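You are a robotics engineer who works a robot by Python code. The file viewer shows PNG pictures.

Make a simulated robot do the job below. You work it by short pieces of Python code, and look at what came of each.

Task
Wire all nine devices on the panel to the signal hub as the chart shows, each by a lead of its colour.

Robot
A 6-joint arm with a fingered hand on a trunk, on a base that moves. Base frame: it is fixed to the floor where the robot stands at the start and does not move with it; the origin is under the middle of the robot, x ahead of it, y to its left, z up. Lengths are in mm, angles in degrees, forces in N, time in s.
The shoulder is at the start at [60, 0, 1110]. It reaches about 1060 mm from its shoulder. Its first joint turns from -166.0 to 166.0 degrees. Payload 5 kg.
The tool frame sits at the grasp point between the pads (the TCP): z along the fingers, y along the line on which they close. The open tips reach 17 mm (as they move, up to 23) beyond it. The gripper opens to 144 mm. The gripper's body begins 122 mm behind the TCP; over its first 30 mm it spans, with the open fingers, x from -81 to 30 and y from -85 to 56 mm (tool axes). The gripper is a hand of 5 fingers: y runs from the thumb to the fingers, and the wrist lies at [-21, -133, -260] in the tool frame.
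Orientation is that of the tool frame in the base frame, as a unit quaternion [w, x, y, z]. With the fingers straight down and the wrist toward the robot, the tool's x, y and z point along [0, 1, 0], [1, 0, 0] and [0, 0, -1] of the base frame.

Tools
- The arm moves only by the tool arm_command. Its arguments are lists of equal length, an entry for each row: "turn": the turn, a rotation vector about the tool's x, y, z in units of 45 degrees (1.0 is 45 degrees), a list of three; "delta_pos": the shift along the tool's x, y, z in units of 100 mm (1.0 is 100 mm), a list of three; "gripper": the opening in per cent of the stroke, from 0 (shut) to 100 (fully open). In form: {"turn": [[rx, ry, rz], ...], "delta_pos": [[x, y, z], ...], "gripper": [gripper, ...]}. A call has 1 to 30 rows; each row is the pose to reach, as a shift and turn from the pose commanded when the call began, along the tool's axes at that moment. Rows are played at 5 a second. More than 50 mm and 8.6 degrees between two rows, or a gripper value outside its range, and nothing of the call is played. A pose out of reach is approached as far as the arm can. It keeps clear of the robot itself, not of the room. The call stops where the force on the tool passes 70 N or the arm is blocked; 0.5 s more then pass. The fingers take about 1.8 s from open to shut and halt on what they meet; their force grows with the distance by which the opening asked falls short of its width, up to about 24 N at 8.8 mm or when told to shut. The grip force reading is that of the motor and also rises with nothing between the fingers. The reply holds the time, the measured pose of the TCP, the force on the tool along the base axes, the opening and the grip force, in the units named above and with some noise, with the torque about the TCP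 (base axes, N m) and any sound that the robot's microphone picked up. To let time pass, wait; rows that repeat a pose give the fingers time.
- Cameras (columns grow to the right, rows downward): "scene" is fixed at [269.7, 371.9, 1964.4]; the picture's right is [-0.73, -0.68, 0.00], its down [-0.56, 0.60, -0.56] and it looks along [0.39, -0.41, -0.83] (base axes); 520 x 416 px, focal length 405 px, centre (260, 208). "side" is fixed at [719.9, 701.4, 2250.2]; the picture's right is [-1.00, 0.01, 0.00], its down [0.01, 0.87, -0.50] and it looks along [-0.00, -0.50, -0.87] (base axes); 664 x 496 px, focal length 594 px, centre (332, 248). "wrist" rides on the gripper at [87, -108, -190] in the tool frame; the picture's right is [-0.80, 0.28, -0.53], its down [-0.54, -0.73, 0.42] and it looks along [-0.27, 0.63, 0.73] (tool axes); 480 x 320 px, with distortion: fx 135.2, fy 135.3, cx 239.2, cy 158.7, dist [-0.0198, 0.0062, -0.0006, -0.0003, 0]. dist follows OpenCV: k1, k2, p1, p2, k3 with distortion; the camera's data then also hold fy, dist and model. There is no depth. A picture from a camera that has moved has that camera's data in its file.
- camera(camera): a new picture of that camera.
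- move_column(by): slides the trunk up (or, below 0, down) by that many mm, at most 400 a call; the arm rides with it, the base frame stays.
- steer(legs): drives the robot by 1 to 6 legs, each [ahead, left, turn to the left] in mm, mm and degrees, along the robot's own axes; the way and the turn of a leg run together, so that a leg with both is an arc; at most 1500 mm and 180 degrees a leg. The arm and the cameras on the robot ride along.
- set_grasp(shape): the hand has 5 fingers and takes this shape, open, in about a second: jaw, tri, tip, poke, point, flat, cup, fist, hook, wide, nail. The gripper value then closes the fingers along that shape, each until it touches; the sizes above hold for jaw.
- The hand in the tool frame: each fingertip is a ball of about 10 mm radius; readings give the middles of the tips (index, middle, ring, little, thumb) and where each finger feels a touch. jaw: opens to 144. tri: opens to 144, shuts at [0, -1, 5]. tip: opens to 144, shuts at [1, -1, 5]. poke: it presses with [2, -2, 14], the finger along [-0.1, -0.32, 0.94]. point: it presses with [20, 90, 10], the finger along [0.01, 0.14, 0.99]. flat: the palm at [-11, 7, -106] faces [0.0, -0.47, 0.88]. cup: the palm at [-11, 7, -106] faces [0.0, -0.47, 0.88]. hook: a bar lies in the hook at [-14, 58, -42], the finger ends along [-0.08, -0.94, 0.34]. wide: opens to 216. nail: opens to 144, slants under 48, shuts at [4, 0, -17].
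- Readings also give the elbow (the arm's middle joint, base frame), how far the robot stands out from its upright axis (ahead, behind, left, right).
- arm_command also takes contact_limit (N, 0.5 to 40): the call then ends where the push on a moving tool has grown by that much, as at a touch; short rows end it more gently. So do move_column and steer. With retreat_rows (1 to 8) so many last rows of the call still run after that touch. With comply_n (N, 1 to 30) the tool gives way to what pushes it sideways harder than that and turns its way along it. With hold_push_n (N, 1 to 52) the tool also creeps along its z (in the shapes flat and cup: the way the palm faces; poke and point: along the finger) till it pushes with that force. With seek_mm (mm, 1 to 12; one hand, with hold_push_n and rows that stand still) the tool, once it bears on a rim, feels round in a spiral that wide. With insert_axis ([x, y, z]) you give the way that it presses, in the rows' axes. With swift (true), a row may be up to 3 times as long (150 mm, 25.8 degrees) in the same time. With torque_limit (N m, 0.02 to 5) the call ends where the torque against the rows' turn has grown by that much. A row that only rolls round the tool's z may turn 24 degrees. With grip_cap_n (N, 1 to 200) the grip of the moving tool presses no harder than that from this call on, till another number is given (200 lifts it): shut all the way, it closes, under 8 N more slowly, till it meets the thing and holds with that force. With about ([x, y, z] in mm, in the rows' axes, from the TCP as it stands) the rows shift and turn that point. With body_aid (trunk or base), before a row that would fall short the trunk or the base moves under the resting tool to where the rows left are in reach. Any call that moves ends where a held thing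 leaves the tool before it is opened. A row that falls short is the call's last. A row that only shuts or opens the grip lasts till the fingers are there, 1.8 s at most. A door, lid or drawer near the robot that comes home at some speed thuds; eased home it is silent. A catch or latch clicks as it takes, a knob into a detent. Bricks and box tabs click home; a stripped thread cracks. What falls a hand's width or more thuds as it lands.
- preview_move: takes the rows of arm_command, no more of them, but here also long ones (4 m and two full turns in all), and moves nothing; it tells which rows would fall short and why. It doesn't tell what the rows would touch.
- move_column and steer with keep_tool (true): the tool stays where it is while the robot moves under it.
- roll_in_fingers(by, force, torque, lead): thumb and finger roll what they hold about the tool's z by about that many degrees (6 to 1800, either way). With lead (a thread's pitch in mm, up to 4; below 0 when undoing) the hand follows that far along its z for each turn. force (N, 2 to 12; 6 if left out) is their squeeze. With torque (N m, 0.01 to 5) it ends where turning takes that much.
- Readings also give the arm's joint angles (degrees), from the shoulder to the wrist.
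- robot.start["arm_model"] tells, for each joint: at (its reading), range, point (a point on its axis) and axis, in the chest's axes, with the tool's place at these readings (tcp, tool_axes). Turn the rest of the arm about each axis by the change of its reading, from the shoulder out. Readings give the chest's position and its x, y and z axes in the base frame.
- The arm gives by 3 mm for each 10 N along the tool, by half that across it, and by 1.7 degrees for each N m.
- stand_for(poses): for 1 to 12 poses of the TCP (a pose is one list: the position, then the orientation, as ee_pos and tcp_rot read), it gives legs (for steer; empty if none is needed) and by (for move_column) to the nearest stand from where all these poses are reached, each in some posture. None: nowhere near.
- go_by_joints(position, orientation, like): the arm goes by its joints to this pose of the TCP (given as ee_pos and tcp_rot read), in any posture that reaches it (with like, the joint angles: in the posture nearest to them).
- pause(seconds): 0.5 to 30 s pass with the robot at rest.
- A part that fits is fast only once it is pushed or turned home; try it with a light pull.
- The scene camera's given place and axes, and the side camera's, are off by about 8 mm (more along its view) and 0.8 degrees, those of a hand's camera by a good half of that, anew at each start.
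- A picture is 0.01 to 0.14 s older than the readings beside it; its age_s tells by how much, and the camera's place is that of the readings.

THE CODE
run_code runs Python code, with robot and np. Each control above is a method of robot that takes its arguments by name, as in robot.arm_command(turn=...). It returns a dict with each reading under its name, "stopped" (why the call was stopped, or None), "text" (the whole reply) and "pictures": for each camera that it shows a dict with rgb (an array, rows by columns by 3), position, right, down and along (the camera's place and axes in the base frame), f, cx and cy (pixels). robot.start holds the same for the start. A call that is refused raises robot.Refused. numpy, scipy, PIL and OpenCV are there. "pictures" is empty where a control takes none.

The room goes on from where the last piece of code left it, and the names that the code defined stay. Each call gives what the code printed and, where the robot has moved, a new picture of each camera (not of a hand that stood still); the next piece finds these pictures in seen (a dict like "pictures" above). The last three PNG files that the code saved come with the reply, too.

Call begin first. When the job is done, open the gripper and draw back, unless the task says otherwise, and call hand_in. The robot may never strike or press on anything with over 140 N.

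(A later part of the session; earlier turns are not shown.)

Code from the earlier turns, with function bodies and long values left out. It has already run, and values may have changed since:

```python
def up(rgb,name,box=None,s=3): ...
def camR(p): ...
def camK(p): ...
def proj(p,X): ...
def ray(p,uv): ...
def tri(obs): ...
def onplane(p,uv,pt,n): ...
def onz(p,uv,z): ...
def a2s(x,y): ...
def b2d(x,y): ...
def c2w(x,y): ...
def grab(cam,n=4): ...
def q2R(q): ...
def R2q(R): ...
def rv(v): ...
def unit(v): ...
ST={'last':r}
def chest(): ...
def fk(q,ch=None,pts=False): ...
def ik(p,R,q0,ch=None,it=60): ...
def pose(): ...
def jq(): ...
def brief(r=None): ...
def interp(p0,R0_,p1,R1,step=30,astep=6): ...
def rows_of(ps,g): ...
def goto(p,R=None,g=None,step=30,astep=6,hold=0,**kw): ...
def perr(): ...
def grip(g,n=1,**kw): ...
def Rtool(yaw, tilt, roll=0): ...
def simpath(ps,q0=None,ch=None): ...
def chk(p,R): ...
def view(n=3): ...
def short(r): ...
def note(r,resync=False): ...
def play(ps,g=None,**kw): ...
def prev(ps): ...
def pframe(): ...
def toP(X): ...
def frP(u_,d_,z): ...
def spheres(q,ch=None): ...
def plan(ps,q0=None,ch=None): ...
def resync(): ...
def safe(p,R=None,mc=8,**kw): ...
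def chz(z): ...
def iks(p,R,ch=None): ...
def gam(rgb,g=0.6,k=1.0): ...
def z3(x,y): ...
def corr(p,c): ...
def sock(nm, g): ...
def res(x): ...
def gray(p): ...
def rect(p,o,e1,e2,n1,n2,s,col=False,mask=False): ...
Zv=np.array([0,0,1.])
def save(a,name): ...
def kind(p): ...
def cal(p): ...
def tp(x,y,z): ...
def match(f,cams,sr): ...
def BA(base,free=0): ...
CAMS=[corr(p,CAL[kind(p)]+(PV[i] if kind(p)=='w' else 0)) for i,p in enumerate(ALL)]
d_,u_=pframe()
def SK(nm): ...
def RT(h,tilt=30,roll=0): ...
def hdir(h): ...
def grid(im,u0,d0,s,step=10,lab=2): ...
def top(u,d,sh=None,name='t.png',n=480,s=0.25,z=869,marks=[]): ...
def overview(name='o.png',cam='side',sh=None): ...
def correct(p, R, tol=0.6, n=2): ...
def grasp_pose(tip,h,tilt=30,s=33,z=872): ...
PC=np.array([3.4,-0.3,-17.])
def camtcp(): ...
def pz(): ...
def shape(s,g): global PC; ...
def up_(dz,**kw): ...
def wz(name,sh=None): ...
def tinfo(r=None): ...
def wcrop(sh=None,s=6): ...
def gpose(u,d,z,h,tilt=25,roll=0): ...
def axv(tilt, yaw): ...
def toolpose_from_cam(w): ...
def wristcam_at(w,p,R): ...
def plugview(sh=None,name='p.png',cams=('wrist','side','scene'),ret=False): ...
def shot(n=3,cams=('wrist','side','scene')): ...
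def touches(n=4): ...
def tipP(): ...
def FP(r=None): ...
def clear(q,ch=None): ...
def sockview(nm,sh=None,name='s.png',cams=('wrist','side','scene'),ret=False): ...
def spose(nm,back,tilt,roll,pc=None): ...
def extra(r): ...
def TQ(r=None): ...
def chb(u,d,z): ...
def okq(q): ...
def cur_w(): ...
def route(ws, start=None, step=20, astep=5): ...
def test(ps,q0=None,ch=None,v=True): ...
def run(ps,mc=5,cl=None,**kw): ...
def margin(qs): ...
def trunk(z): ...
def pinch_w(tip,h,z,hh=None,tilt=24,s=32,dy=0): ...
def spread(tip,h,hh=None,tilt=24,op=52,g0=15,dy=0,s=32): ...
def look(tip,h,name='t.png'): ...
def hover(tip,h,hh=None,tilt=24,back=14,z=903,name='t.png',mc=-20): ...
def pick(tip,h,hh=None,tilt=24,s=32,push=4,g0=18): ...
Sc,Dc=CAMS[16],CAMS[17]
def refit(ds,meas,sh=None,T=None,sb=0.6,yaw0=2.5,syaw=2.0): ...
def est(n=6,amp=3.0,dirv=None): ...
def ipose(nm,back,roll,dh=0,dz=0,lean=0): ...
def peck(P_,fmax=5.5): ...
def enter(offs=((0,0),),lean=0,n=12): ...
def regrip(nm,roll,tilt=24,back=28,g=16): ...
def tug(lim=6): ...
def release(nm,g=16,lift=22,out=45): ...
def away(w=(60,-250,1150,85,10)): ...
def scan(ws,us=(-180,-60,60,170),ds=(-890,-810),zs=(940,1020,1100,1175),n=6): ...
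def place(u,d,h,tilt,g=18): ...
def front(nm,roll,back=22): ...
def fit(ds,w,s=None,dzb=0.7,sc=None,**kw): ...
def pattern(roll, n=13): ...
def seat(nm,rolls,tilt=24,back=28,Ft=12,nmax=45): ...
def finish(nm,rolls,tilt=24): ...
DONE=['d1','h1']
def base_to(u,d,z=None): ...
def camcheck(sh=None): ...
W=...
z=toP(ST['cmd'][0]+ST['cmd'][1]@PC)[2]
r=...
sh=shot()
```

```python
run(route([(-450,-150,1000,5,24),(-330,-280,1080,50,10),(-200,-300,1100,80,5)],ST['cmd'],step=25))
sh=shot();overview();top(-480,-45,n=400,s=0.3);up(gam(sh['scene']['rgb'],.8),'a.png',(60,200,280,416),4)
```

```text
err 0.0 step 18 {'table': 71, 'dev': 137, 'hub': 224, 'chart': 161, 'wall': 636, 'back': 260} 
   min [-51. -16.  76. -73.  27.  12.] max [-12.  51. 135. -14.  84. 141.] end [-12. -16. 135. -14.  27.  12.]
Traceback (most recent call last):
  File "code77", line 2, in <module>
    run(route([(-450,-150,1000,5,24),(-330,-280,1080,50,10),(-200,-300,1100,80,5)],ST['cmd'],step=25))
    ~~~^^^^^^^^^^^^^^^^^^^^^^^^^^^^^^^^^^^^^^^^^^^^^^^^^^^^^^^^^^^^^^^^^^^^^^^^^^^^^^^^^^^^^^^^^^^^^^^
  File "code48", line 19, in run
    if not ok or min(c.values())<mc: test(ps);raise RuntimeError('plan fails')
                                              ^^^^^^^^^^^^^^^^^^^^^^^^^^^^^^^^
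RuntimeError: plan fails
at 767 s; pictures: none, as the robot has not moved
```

```python
run(route([(-450,-150,1000,5,24),(-360,-230,1080,50,5),(-250,-200,1120,85,0)],ST['cmd'],step=25))
sh=shot();overview();top(-480,-45,n=400,s=0.3);up(gam(sh['wrist']['rgb'],.8),'a.png',(60,80,300,320),4)
```

```text
at 773 s; pictures: scene, wrist, side, o.png, t.png, a.png
```

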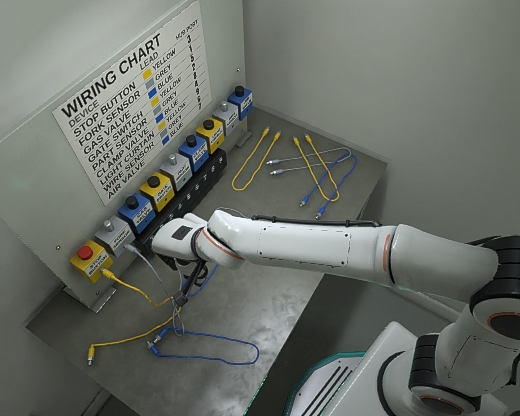

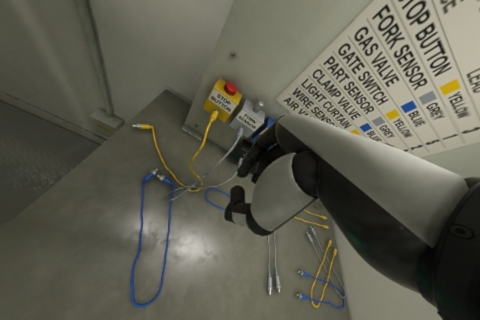

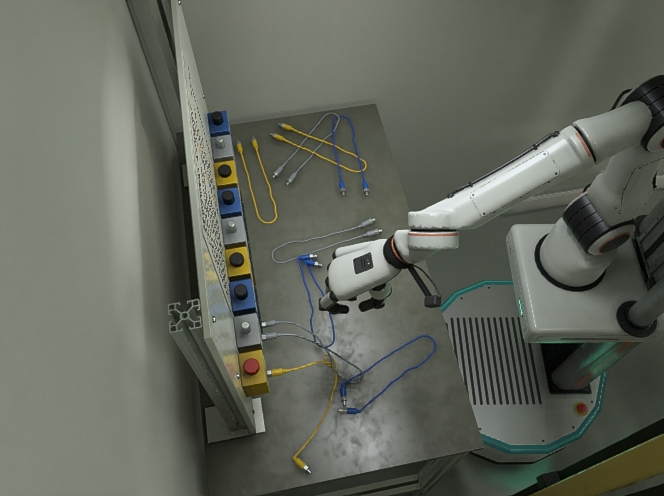

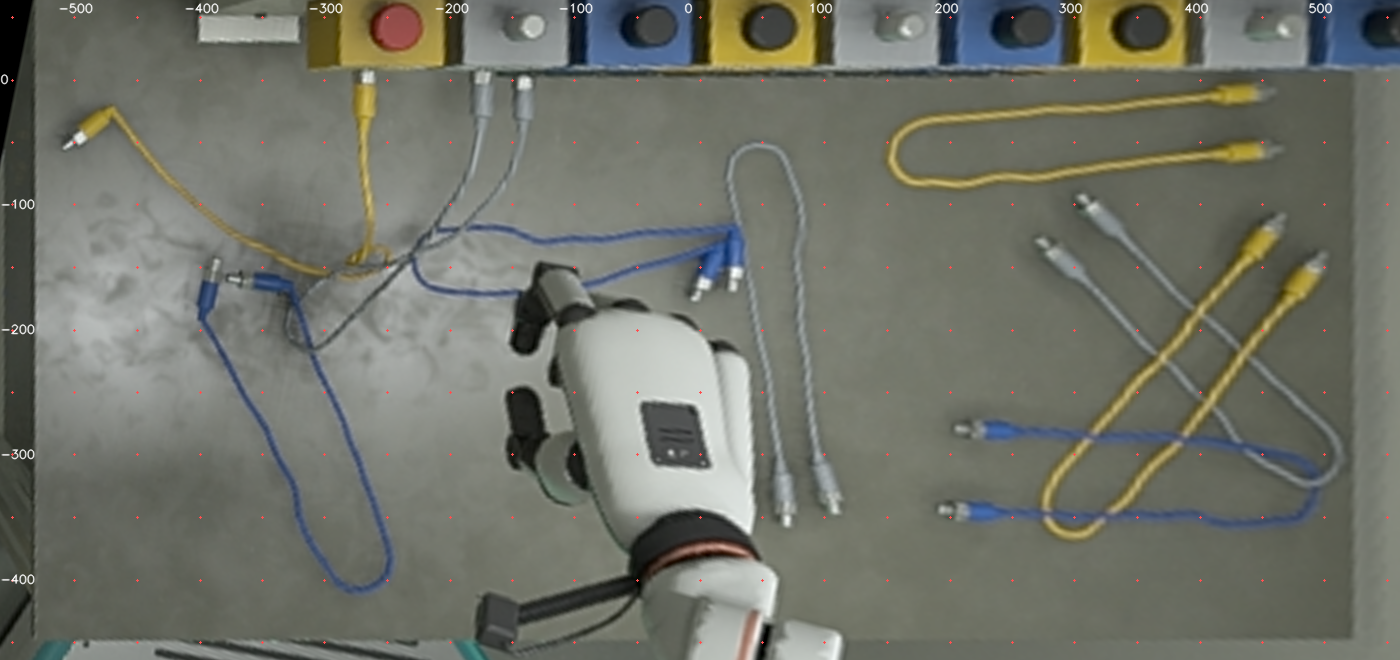

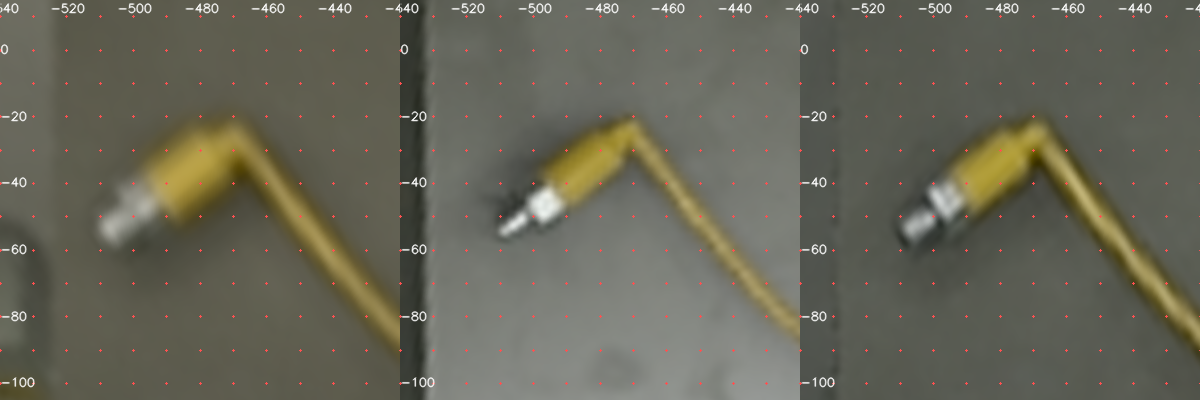

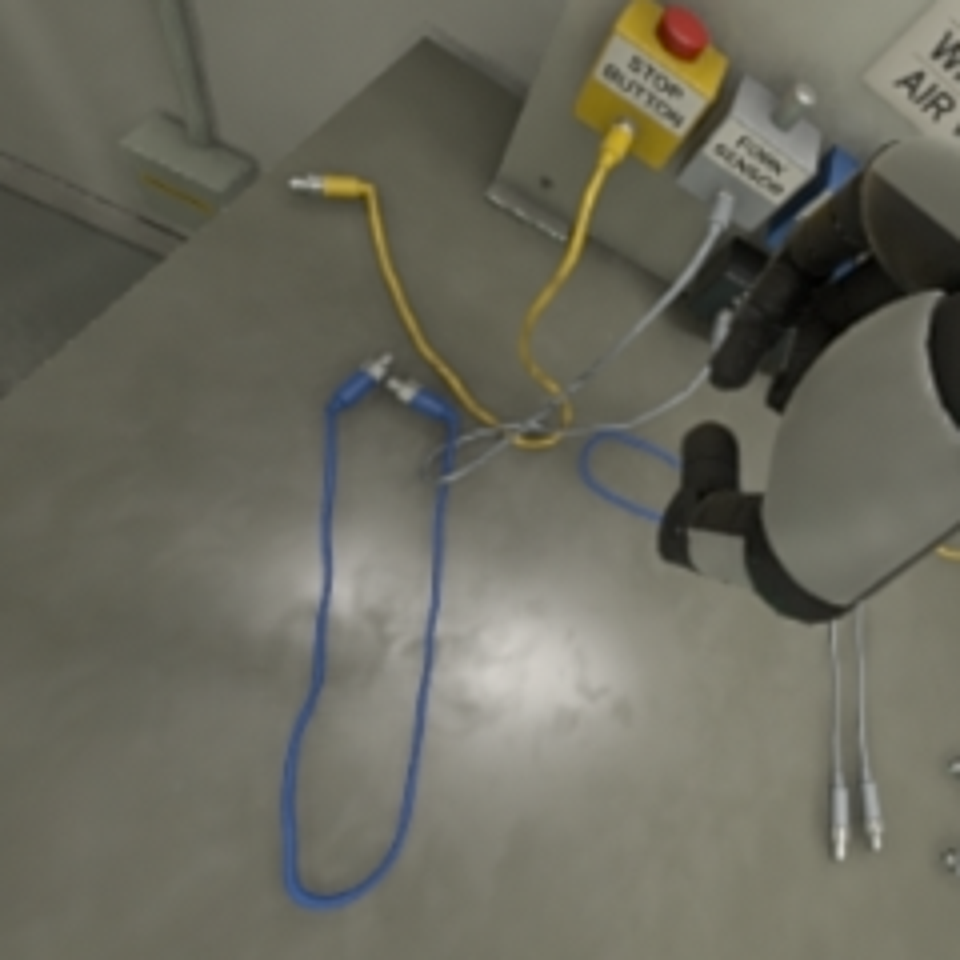

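```python
def plugclear(q,skip=None):
    Sp=spheres(q);m=999
    for nm in DONE:
        if nm==skip: continue
        for b in (5,15,25,35,45):
            m=min(m,(np.linalg.norm(Sp[:,:3]-(SK(nm)-d_*b),axis=1)-Sp[:,3]-7.5).min())
    return m
_clear=clear
def clear(q,ch=None):
    c=_clear(q,ch)
    if ch is None: c['plugs']=plugclear(q,ST.get('skip'))
    Sp=spheres(q,ch);Y=toP(Sp[:,:3]);c['fence']=(np.hypot(np.maximum(Y[:,0]+620,0),np.maximum(Y[:,1]+520,0))-Sp[:,3]).min()
    return c
w=pinch_w((-510,-56),129,872,122,5,28);print(w)
ps=route([(-400,-170,1060,95,0),(-485,-60,960,122,5),(w[0],w[1],905,122,5)],ST['cmd']);qs,ok,c=test(ps)
test(route([(w[0],w[1],905,122,5),w,(w[0],w[1],900,122,5),(-450,-200,930,70,5),(-320,-300,940,20,5),(-150,-280,930,-20,5),(-150,-280,875,-20,5)]),qs[-1])
grip(18);run(ps);hover((-510,-56),129,122,5)
```

```text
(np.float64(-488.23991307920477), np.float64(-38.37902905060457), 872, 122, 5, 0)
err 0.0 step 10 {'table': 42, 'dev': 34, 'hub': 202, 'chart': 28, 'wall': 648, 'back': 104, 'plugs': 45, 'fence': 245} 
   min [-34.   2.  72. -34.  22. -44.] max [-22.  52. 115.  25.  32.  32.] end [-29.  52.  72.  25.  27. -44.]
err 0.0 step 26 {'table': 9, 'dev': 34, 'hub': 179, 'chart': 28, 'wall': 628, 'back': 104, 'plugs': 43, 'fence': 169} 
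   min [-47.  21.  71. -73.  12. -47.] max [-25.  56. 120.  29.  77. 133.] end [-25.  34. 111. -58.  71. 133.]
at 783 s; pictures: scene, wrist, side, t.png
```

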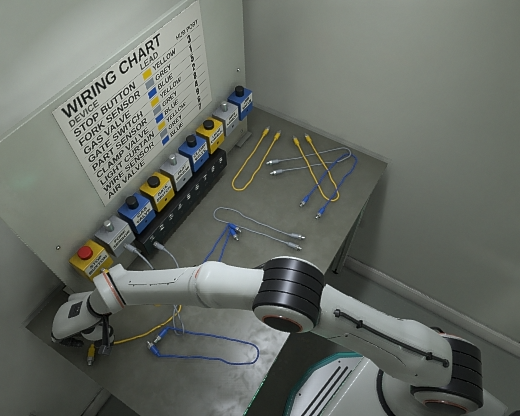

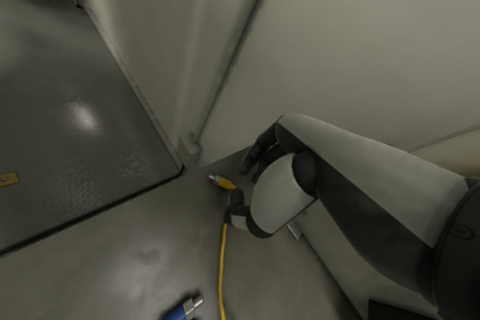

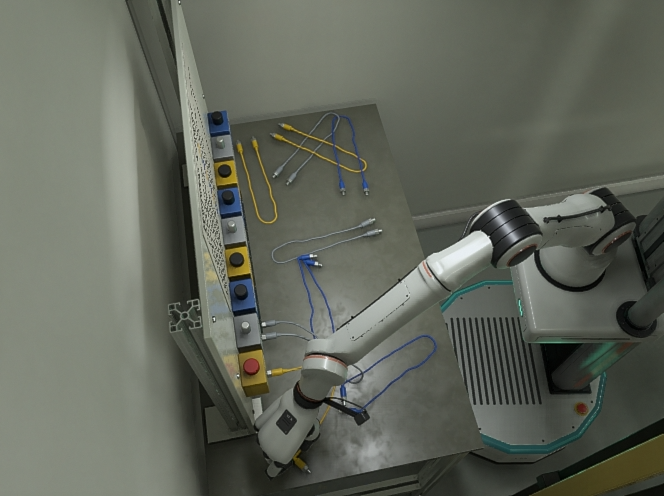

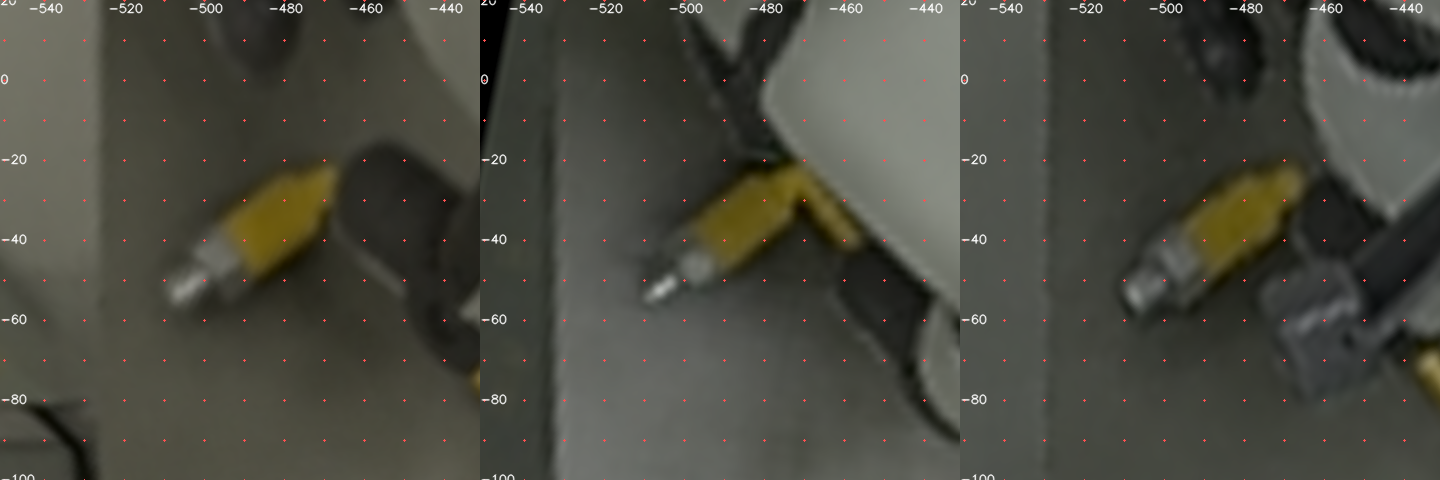

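```python
if pick((-508.5,-55),128,125,5,s=29):
    for t in (5,-8,-15):
        ps=route([(-486,-38,905,125,5),(-470,-130,925,90,t),(-430,-240,935,55,t),(-320,-310,940,15,5),(-170,-300,925,-30,5),(-170,-300,888,-30,5)],ST['cmd'],step=12,astep=3)
        qs,ok,c=test(ps)
        if ok and qs[:,5].min()>15: break
    n=len(ps)//2
    run(ps[:n]);tinfo();run(ps[n:]);tinfo();place(-170,-300,-30,5)
    run(route([(-170,-300,960,-30,5),(-60,-240,1060,20,5),(100,-200,1100,60,5)],ST['cmd'],step=25));sh=shot();overview()
```

```text
down [[9.2, 18.1, -5.5], None, None, None, None] [-485.8  -37.6  871.1]
w 9.9 gf 7.4 tips [4.9, 13.4, -16.4] [3.6, -16.8, -19.0] touch [5.0, 7.4, -12.3] [4.1, -8.5, -17.3] [] F [-0.69, -0.03, 4.05] 
w 8.4 gf 24.3 tips [5.7, 13.2, -16.0] [2.6, -15.0, -18.7] touch [5.5, 7.5, -16.5] [4.0, -7.6, -16.5] [] F [0.13, -0.1, 0.12] 
err 0.0 step 15 {'table': 25, 'dev': 31, 'hub': 191, 'chart': 28, 'wall': 653, 'back': 101, 'plugs': 42, 'fence': 152} 
   min [-49.  22.  70. -72.  13. -52.] max [-27.  54. 119.  29.  82. 136.] end [-27.  33. 110. -53.  78. 136.]
err 0.0 step 15 {'table': 25, 'dev': 31, 'hub': 191, 'chart': 28, 'wall': 653, 'back': 101, 'plugs': 42, 'fence': 141} 
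   min [-51.  22.  70. -68.  16. -52.] max [-27.  54. 119.  29.  82. 136.] end [-27.  33. 110. -53.  78. 136.]
w 7.5 gf 24.0 tips [5.1, 13.0, -16.6] [5.2, -14.4, -17.6] touch [5.1, 5.2, -15.0] [4.5, -7.2, -15.7] [] F [0.1, 0.2, 0.4] 
w 7.4 gf 23.7 tips [5.1, 13.0, -16.6] [2.9, -14.5, -18.0] touch [4.3, 6.0, -14.7] [4.8, -6.8, -16.6] [] F [0.4, 0.0, -0.5] 
placed [-169.4 -301.4  871.2]
at 822 s; pictures: scene, wrist, side, o.png
```

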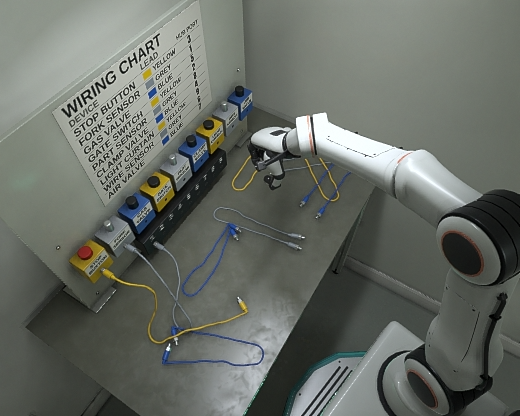

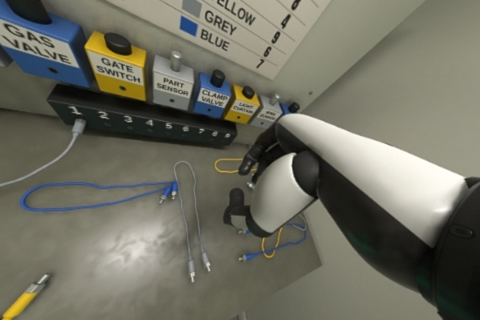

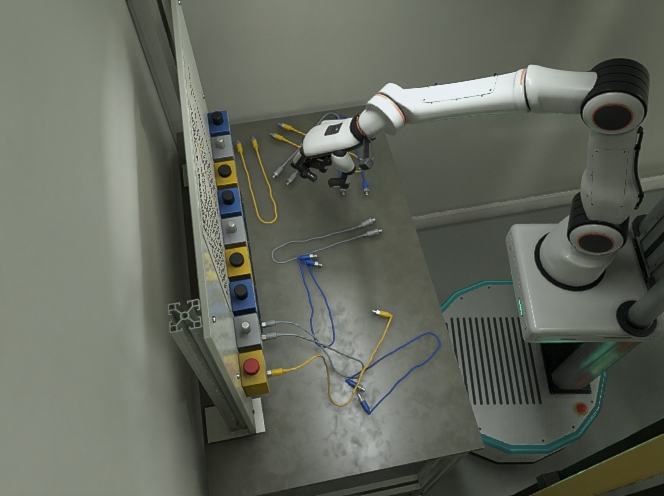

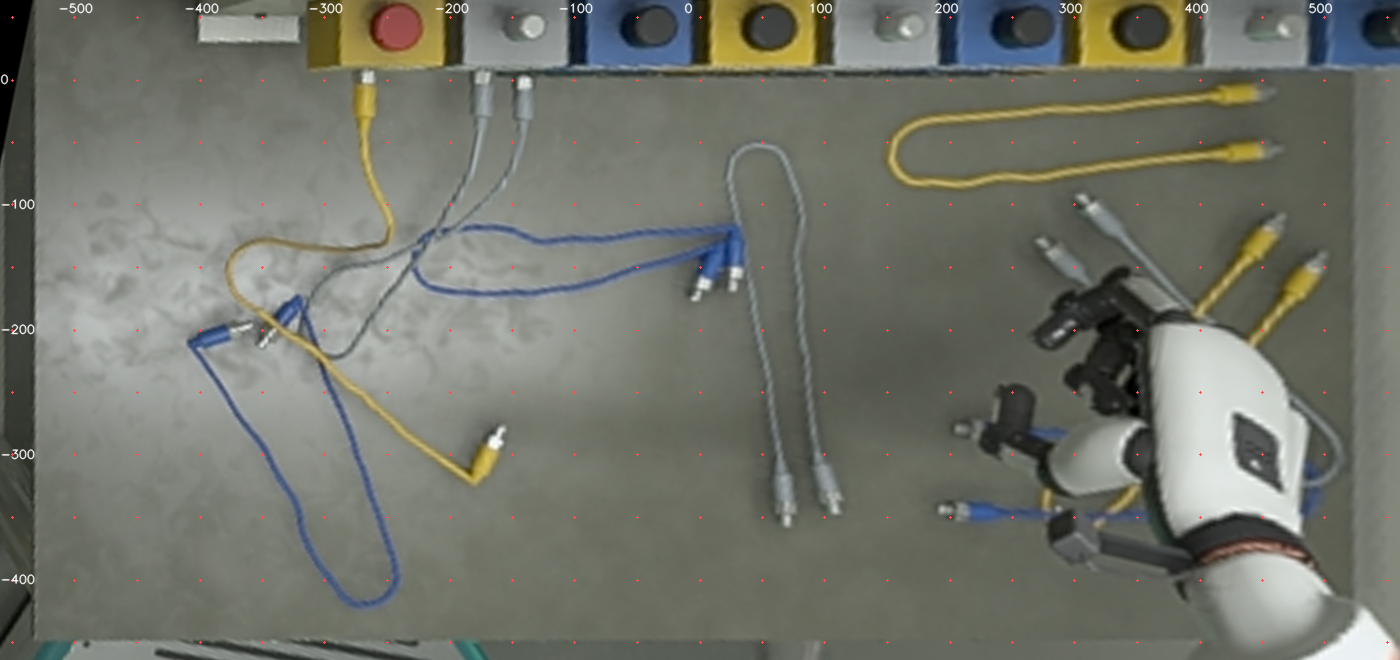

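```python
base_to(80,-818,1130)
run(route([(300,-200,1020,10,12),(425,-155,925,-37,15)],ST['cmd'],step=25));brief()
est(4);look((465,-112),-37)
```

```text
base [  92.5 -819.4    0. ] 0.1  {}
t 834.0 p [835.7, -456.8, 905.5] F [0.1, 1.0, -0.3] w 27.0 gf 0.1 q [4.6, 44.8, 0.0, 80.0, -66.1, 77.4, 117.9]  {"joints allow a turn about the tool's z of": [120.0, -80.0]}
at 837 s; pictures: scene, wrist, side, t.png
```

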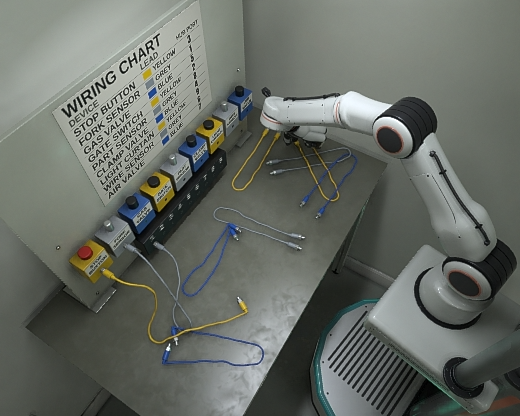

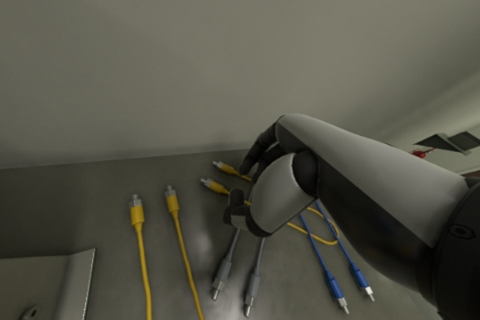

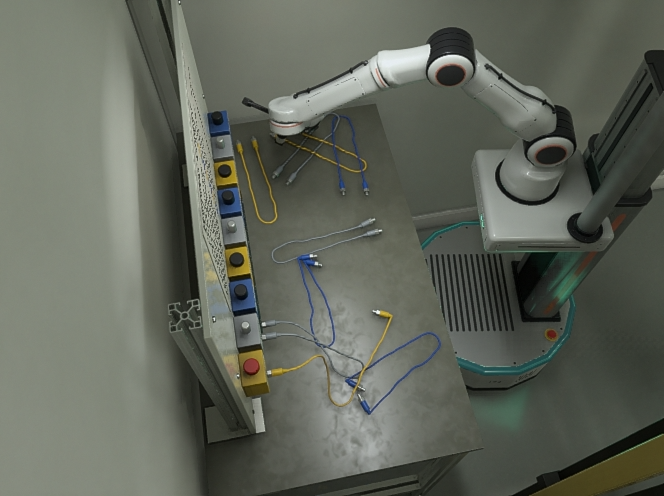

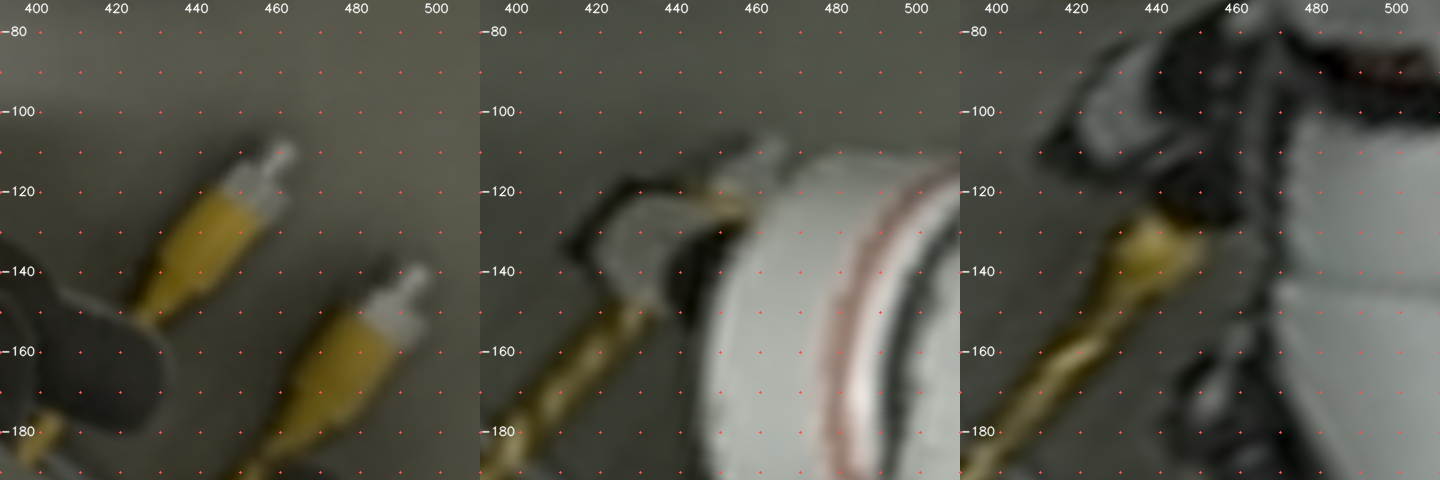

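```python
def spread(tip,h,hh=None,tilt=15,op=50,g0=15,dy=0,s=32,zs=925,retreat=(0,0)):
    z=pz()[2]
    if z<zs: up_(zs-z,step=12)
    shape('tip',g0)
    w=lambda z:gpose(*pinch_w(tip,h,z,hh,tilt,s,dy))
    safe(*w(900),step=15,hold=1,mc=-20);est(4);goto(*w(892))
    r=goto(*w(874.8),step=2,contact_limit=4);print('spread',r['stopped'] and 'touched',r.get('touch'),pz())
    if pz()[2]<881:
        if r['stopped']: up_(1)
        r=robot.arm_command(**rows_of([ST['cmd']]*14,np.linspace(g0+3,op,14)));note(r);ST['grip']=op;print(r['gripper_width'],r.get('touch'),r['contact_force'])
    up_(20,step=7);goto(ST['cmd'][0]+Zv*25+u_*retreat[0]+d_*retreat[1],step=12);shape('nail',18)
spread((462.5,-107.5),-39,retreat=(-30,-20),op=48);hover((462.5,-107.5),-39,tilt=16)
```

```text
spread None None [ 443.9 -131.8  874.1]
66.7 None [-0.9, 0.0, 0.3]
at 862 s; pictures: scene, wrist, side, t.png
```

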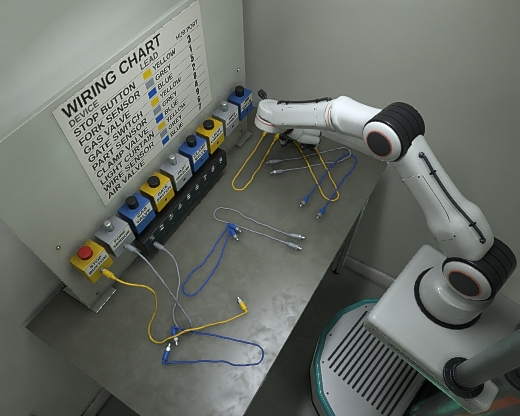

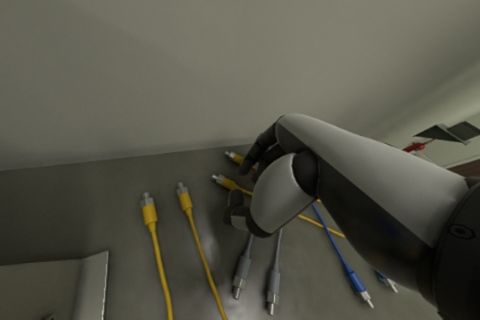

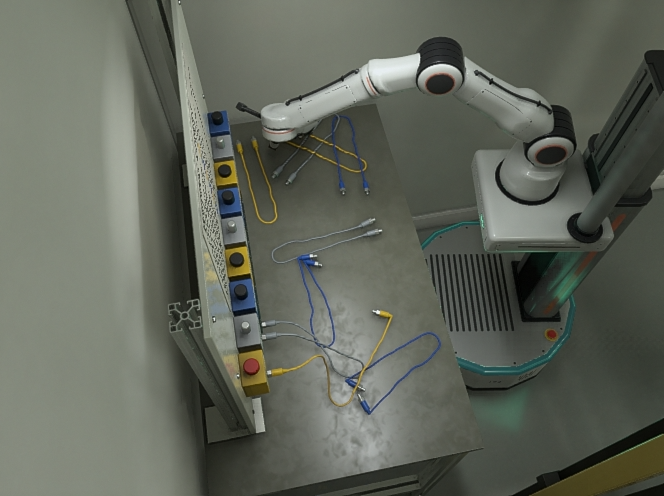

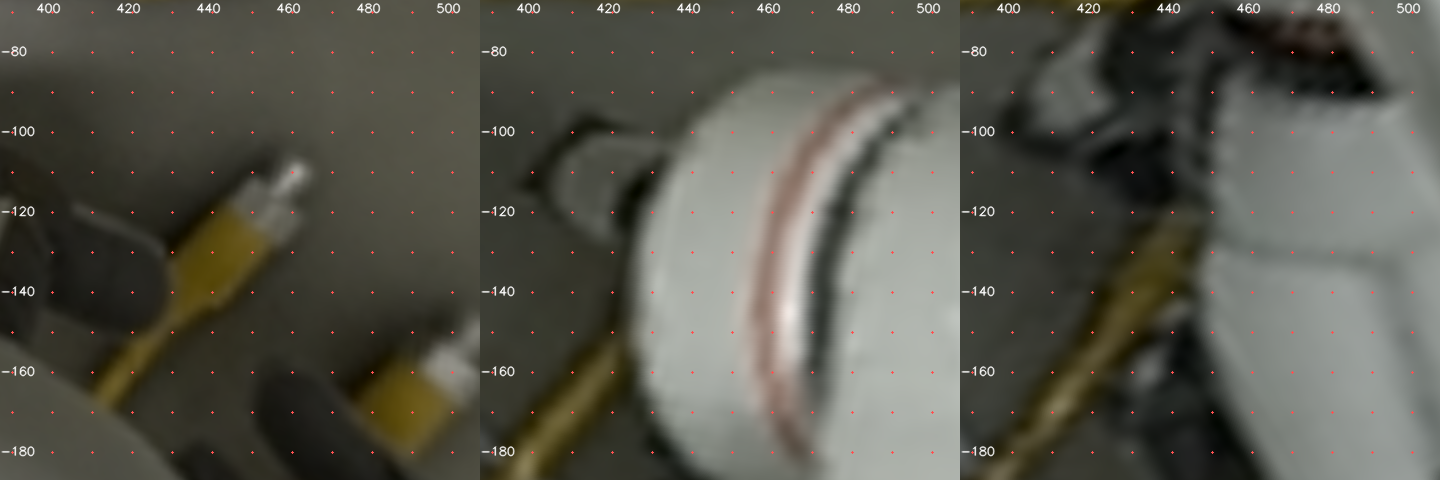

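```python
if pick((463,-107.5),-41,tilt=17,s=32):
    sh=shot();plugview(cams=('wrist',),name='p0.png')
    run(route([(440,-140,930,-41,17),(400,-170,1000,-30,17),(200,-190,1030,-10,17,5),(60,-170,1010,0,17,15)],ST['cmd'],step=14,astep=4));tinfo()
    sh=shot();overview()
```

```text
down [[-3.4, 16.3, -7.2], None, None, None, None] [ 442.8 -132.8  871.9]
w 10.0 gf 6.9 tips [4.8, 13.0, -16.3] [3.2, -18.8, -19.5] touch [4.4, 5.2, -16.1] [0.9, -9.8, -13.3] [] F [0.39, -0.01, 3.79] 
w 5.4 gf 23.9 tips [4.7, 12.3, -15.4] [2.3, -16.1, -18.4] touch [4.3, 4.6, -14.9] [3.4, -7.9, -16.2] [] F [0.05, -0.1, 0.08] 
w 5.4 gf 24.4 tips [4.7, 12.3, -15.4] [3.3, -16.3, -17.3] touch [4.3, 5.2, -15.2] [3.2, -8.3, -16.0] [] F [0.2, -0.2, 1.2]
at 887 s; pictures: scene, wrist, side, p0.png, o.png
```

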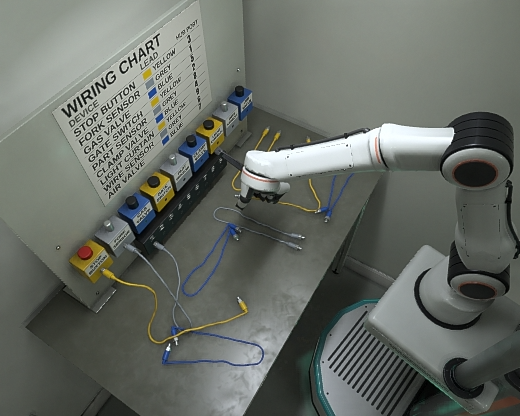

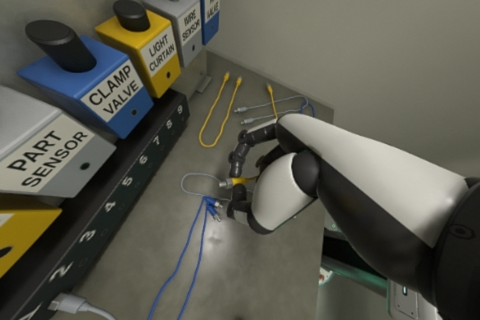

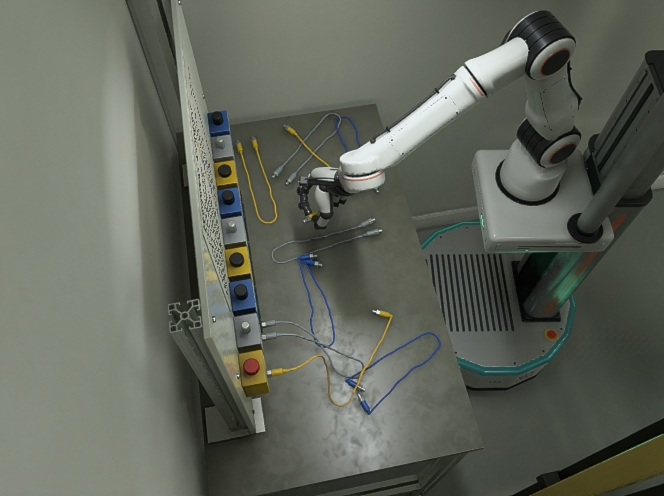

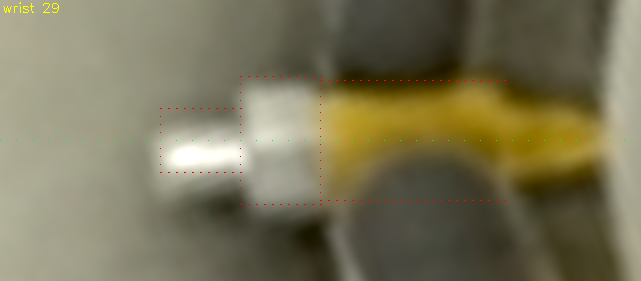

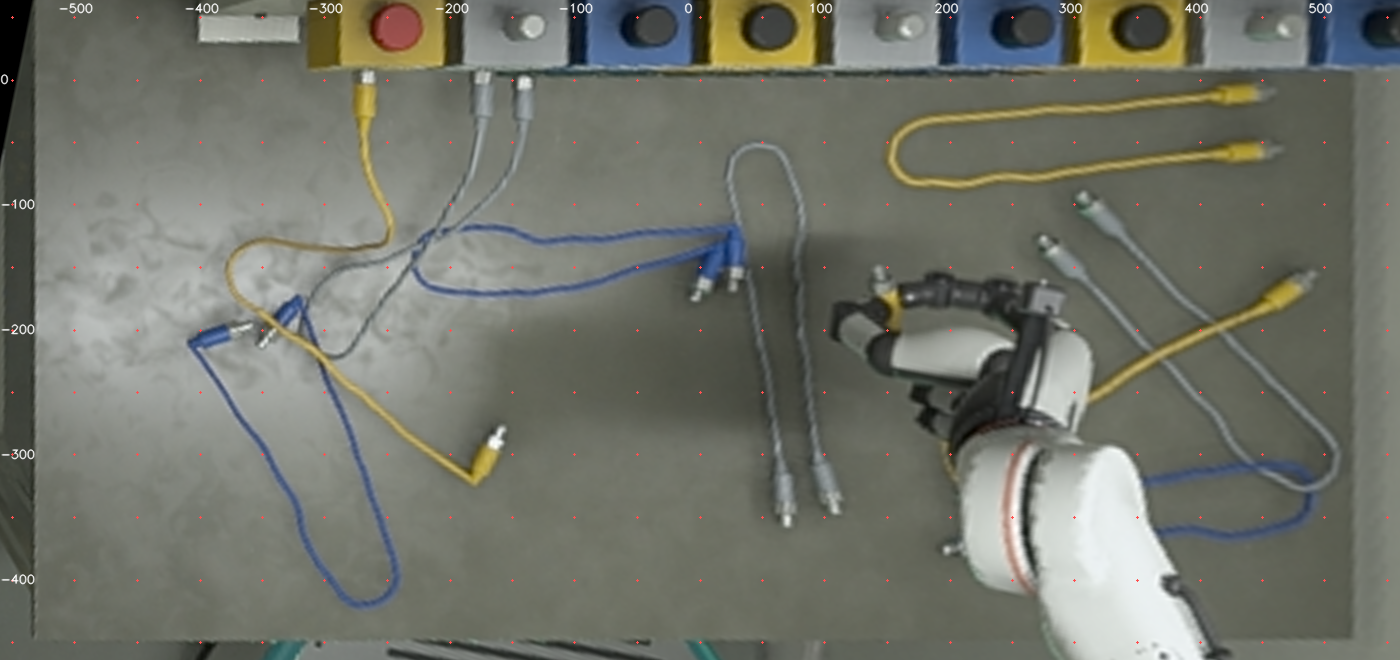

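```python
up(gam(sh['scene']['rgb'],.8),'a.png',(220,120,380,260),6);plugview(cams=('wrist','side'));print(touches(3),ST['last']['mean force'])
```

```text
[[  9.5   4.3 -14.8]
 [  7.3  -9.2 -14.8]] [0.13, 0.24, -0.28]
at 889 s; pictures: scene, wrist, side, a.png, p.png
```

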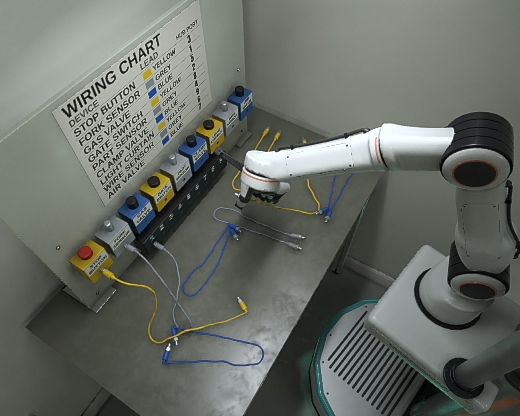

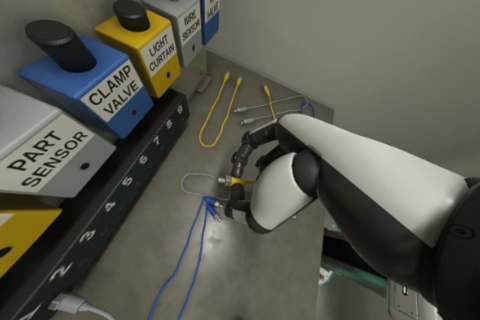

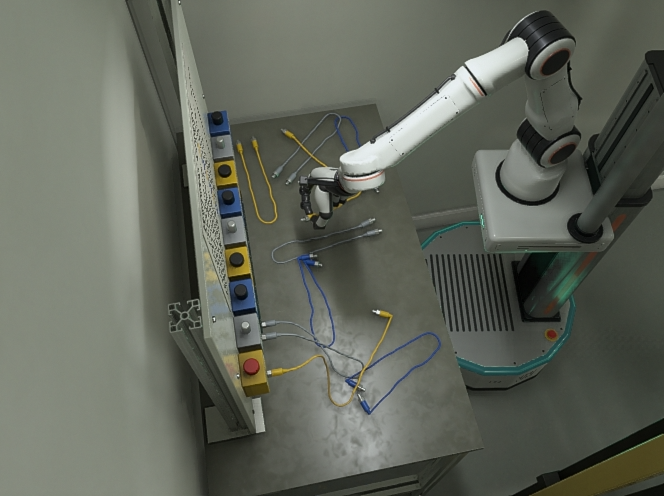

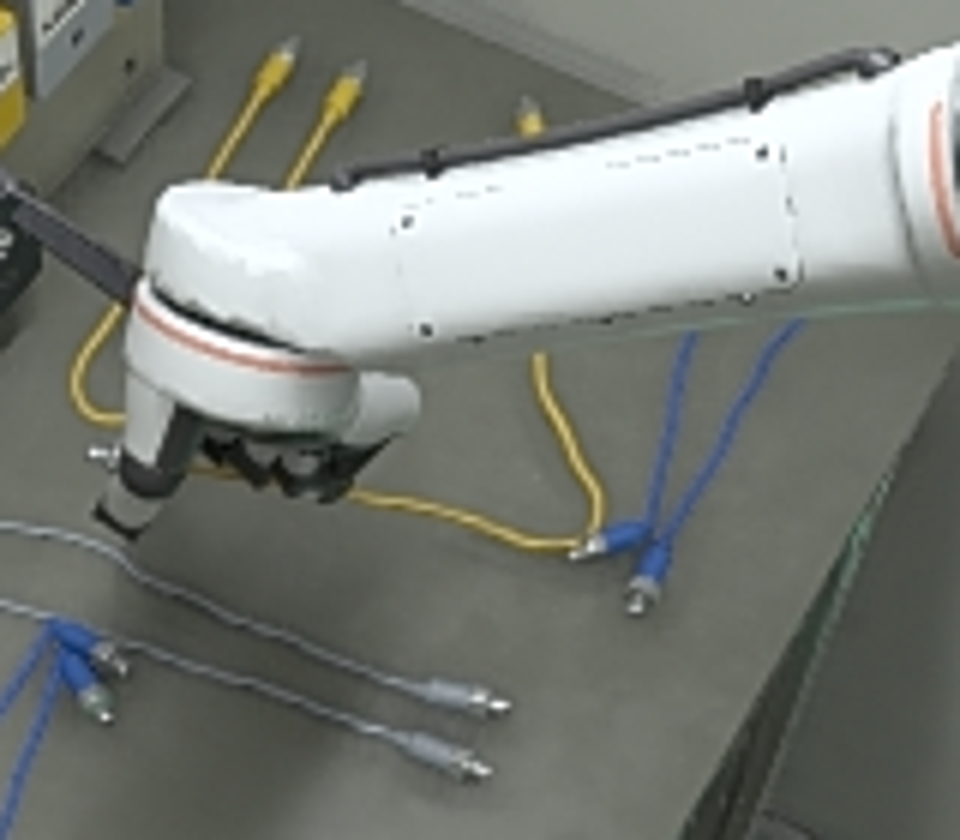

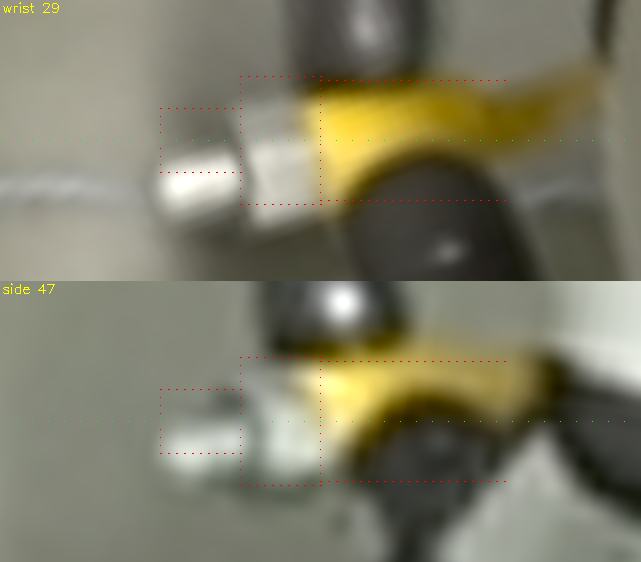

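```python
L=[]
for cap in (16,12):
    r=grip(0,5,grip_cap_n=cap);tinfo();sh=shot(2,('wrist',));L.append(plugview(cams=('wrist',),ret=True))
save(np.vstack(L),'p.png')
```

```text
w 5.0 gf 11.8 tips [4.4, 12.5, -15.0] [5.8, -15.9, -17.6] touch [3.7, 5.0, -12.2] [5.3, -7.7, -11.9] [] F [0.08, -0.13, -0.22] 
w 5.2 gf 9.4 tips [4.4, 12.5, -15.0] [4.9, -15.9, -18.5] touch [4.2, 5.4, -13.2] [4.9, -8.9, -12.8] [] F [0.07, -0.1, -0.2]
at 894 s; pictures: scene, wrist, side, p.png
```

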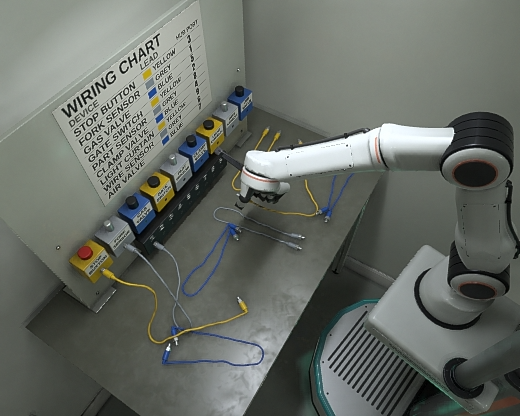

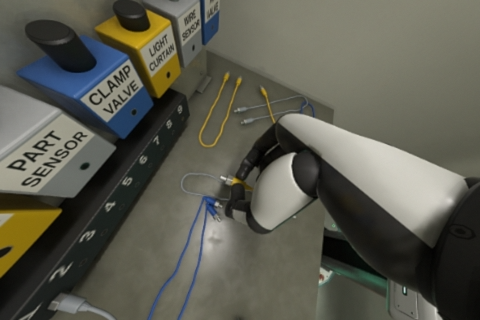

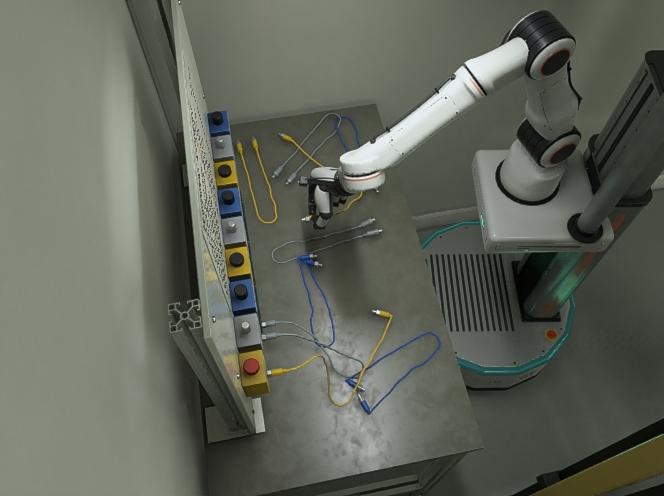

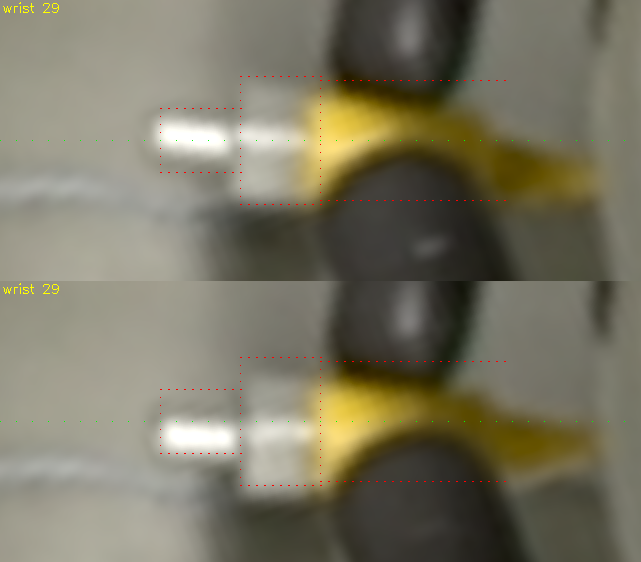

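```python
grip(0,3,grip_cap_n=16)
run(route([(60,-170,1010,0,17,15),(-60,-140,985,0,17,30),(-115,-110,950,0,17,33)],ST['cmd'],step=10,astep=4));tinfo()
front('h2',33,back=30);overview()
```

```text
w 4.6 gf 7.8 tips [4.4, 12.5, -15.0] [3.0, -16.9, -18.6] touch [1.9, 5.7, -10.0] [3.5, -7.3, -11.7] [] F [-0.7, 0.1, 0.6] 
touch [[2.4, 5.1, -10.1], [3.5, -8.2, -10.4]] w 4.7
t 907.8 p [822.2, 110.8, 913.9] F [-0.2, -0.6, -0.9] w 4.7 gf 8.9 q [-29.7, 43.2, 0.0, 76.1, -27.0, 61.5, 109.5]  {'mean force': [-0.01, 0.2, -0.3], 'touch': [[4.1, 5.1, -10.3], None, None, None, [3.8, -8.2, -10.8]]}
at 908 s; pictures: scene, wrist, side, p.png, o.png
```

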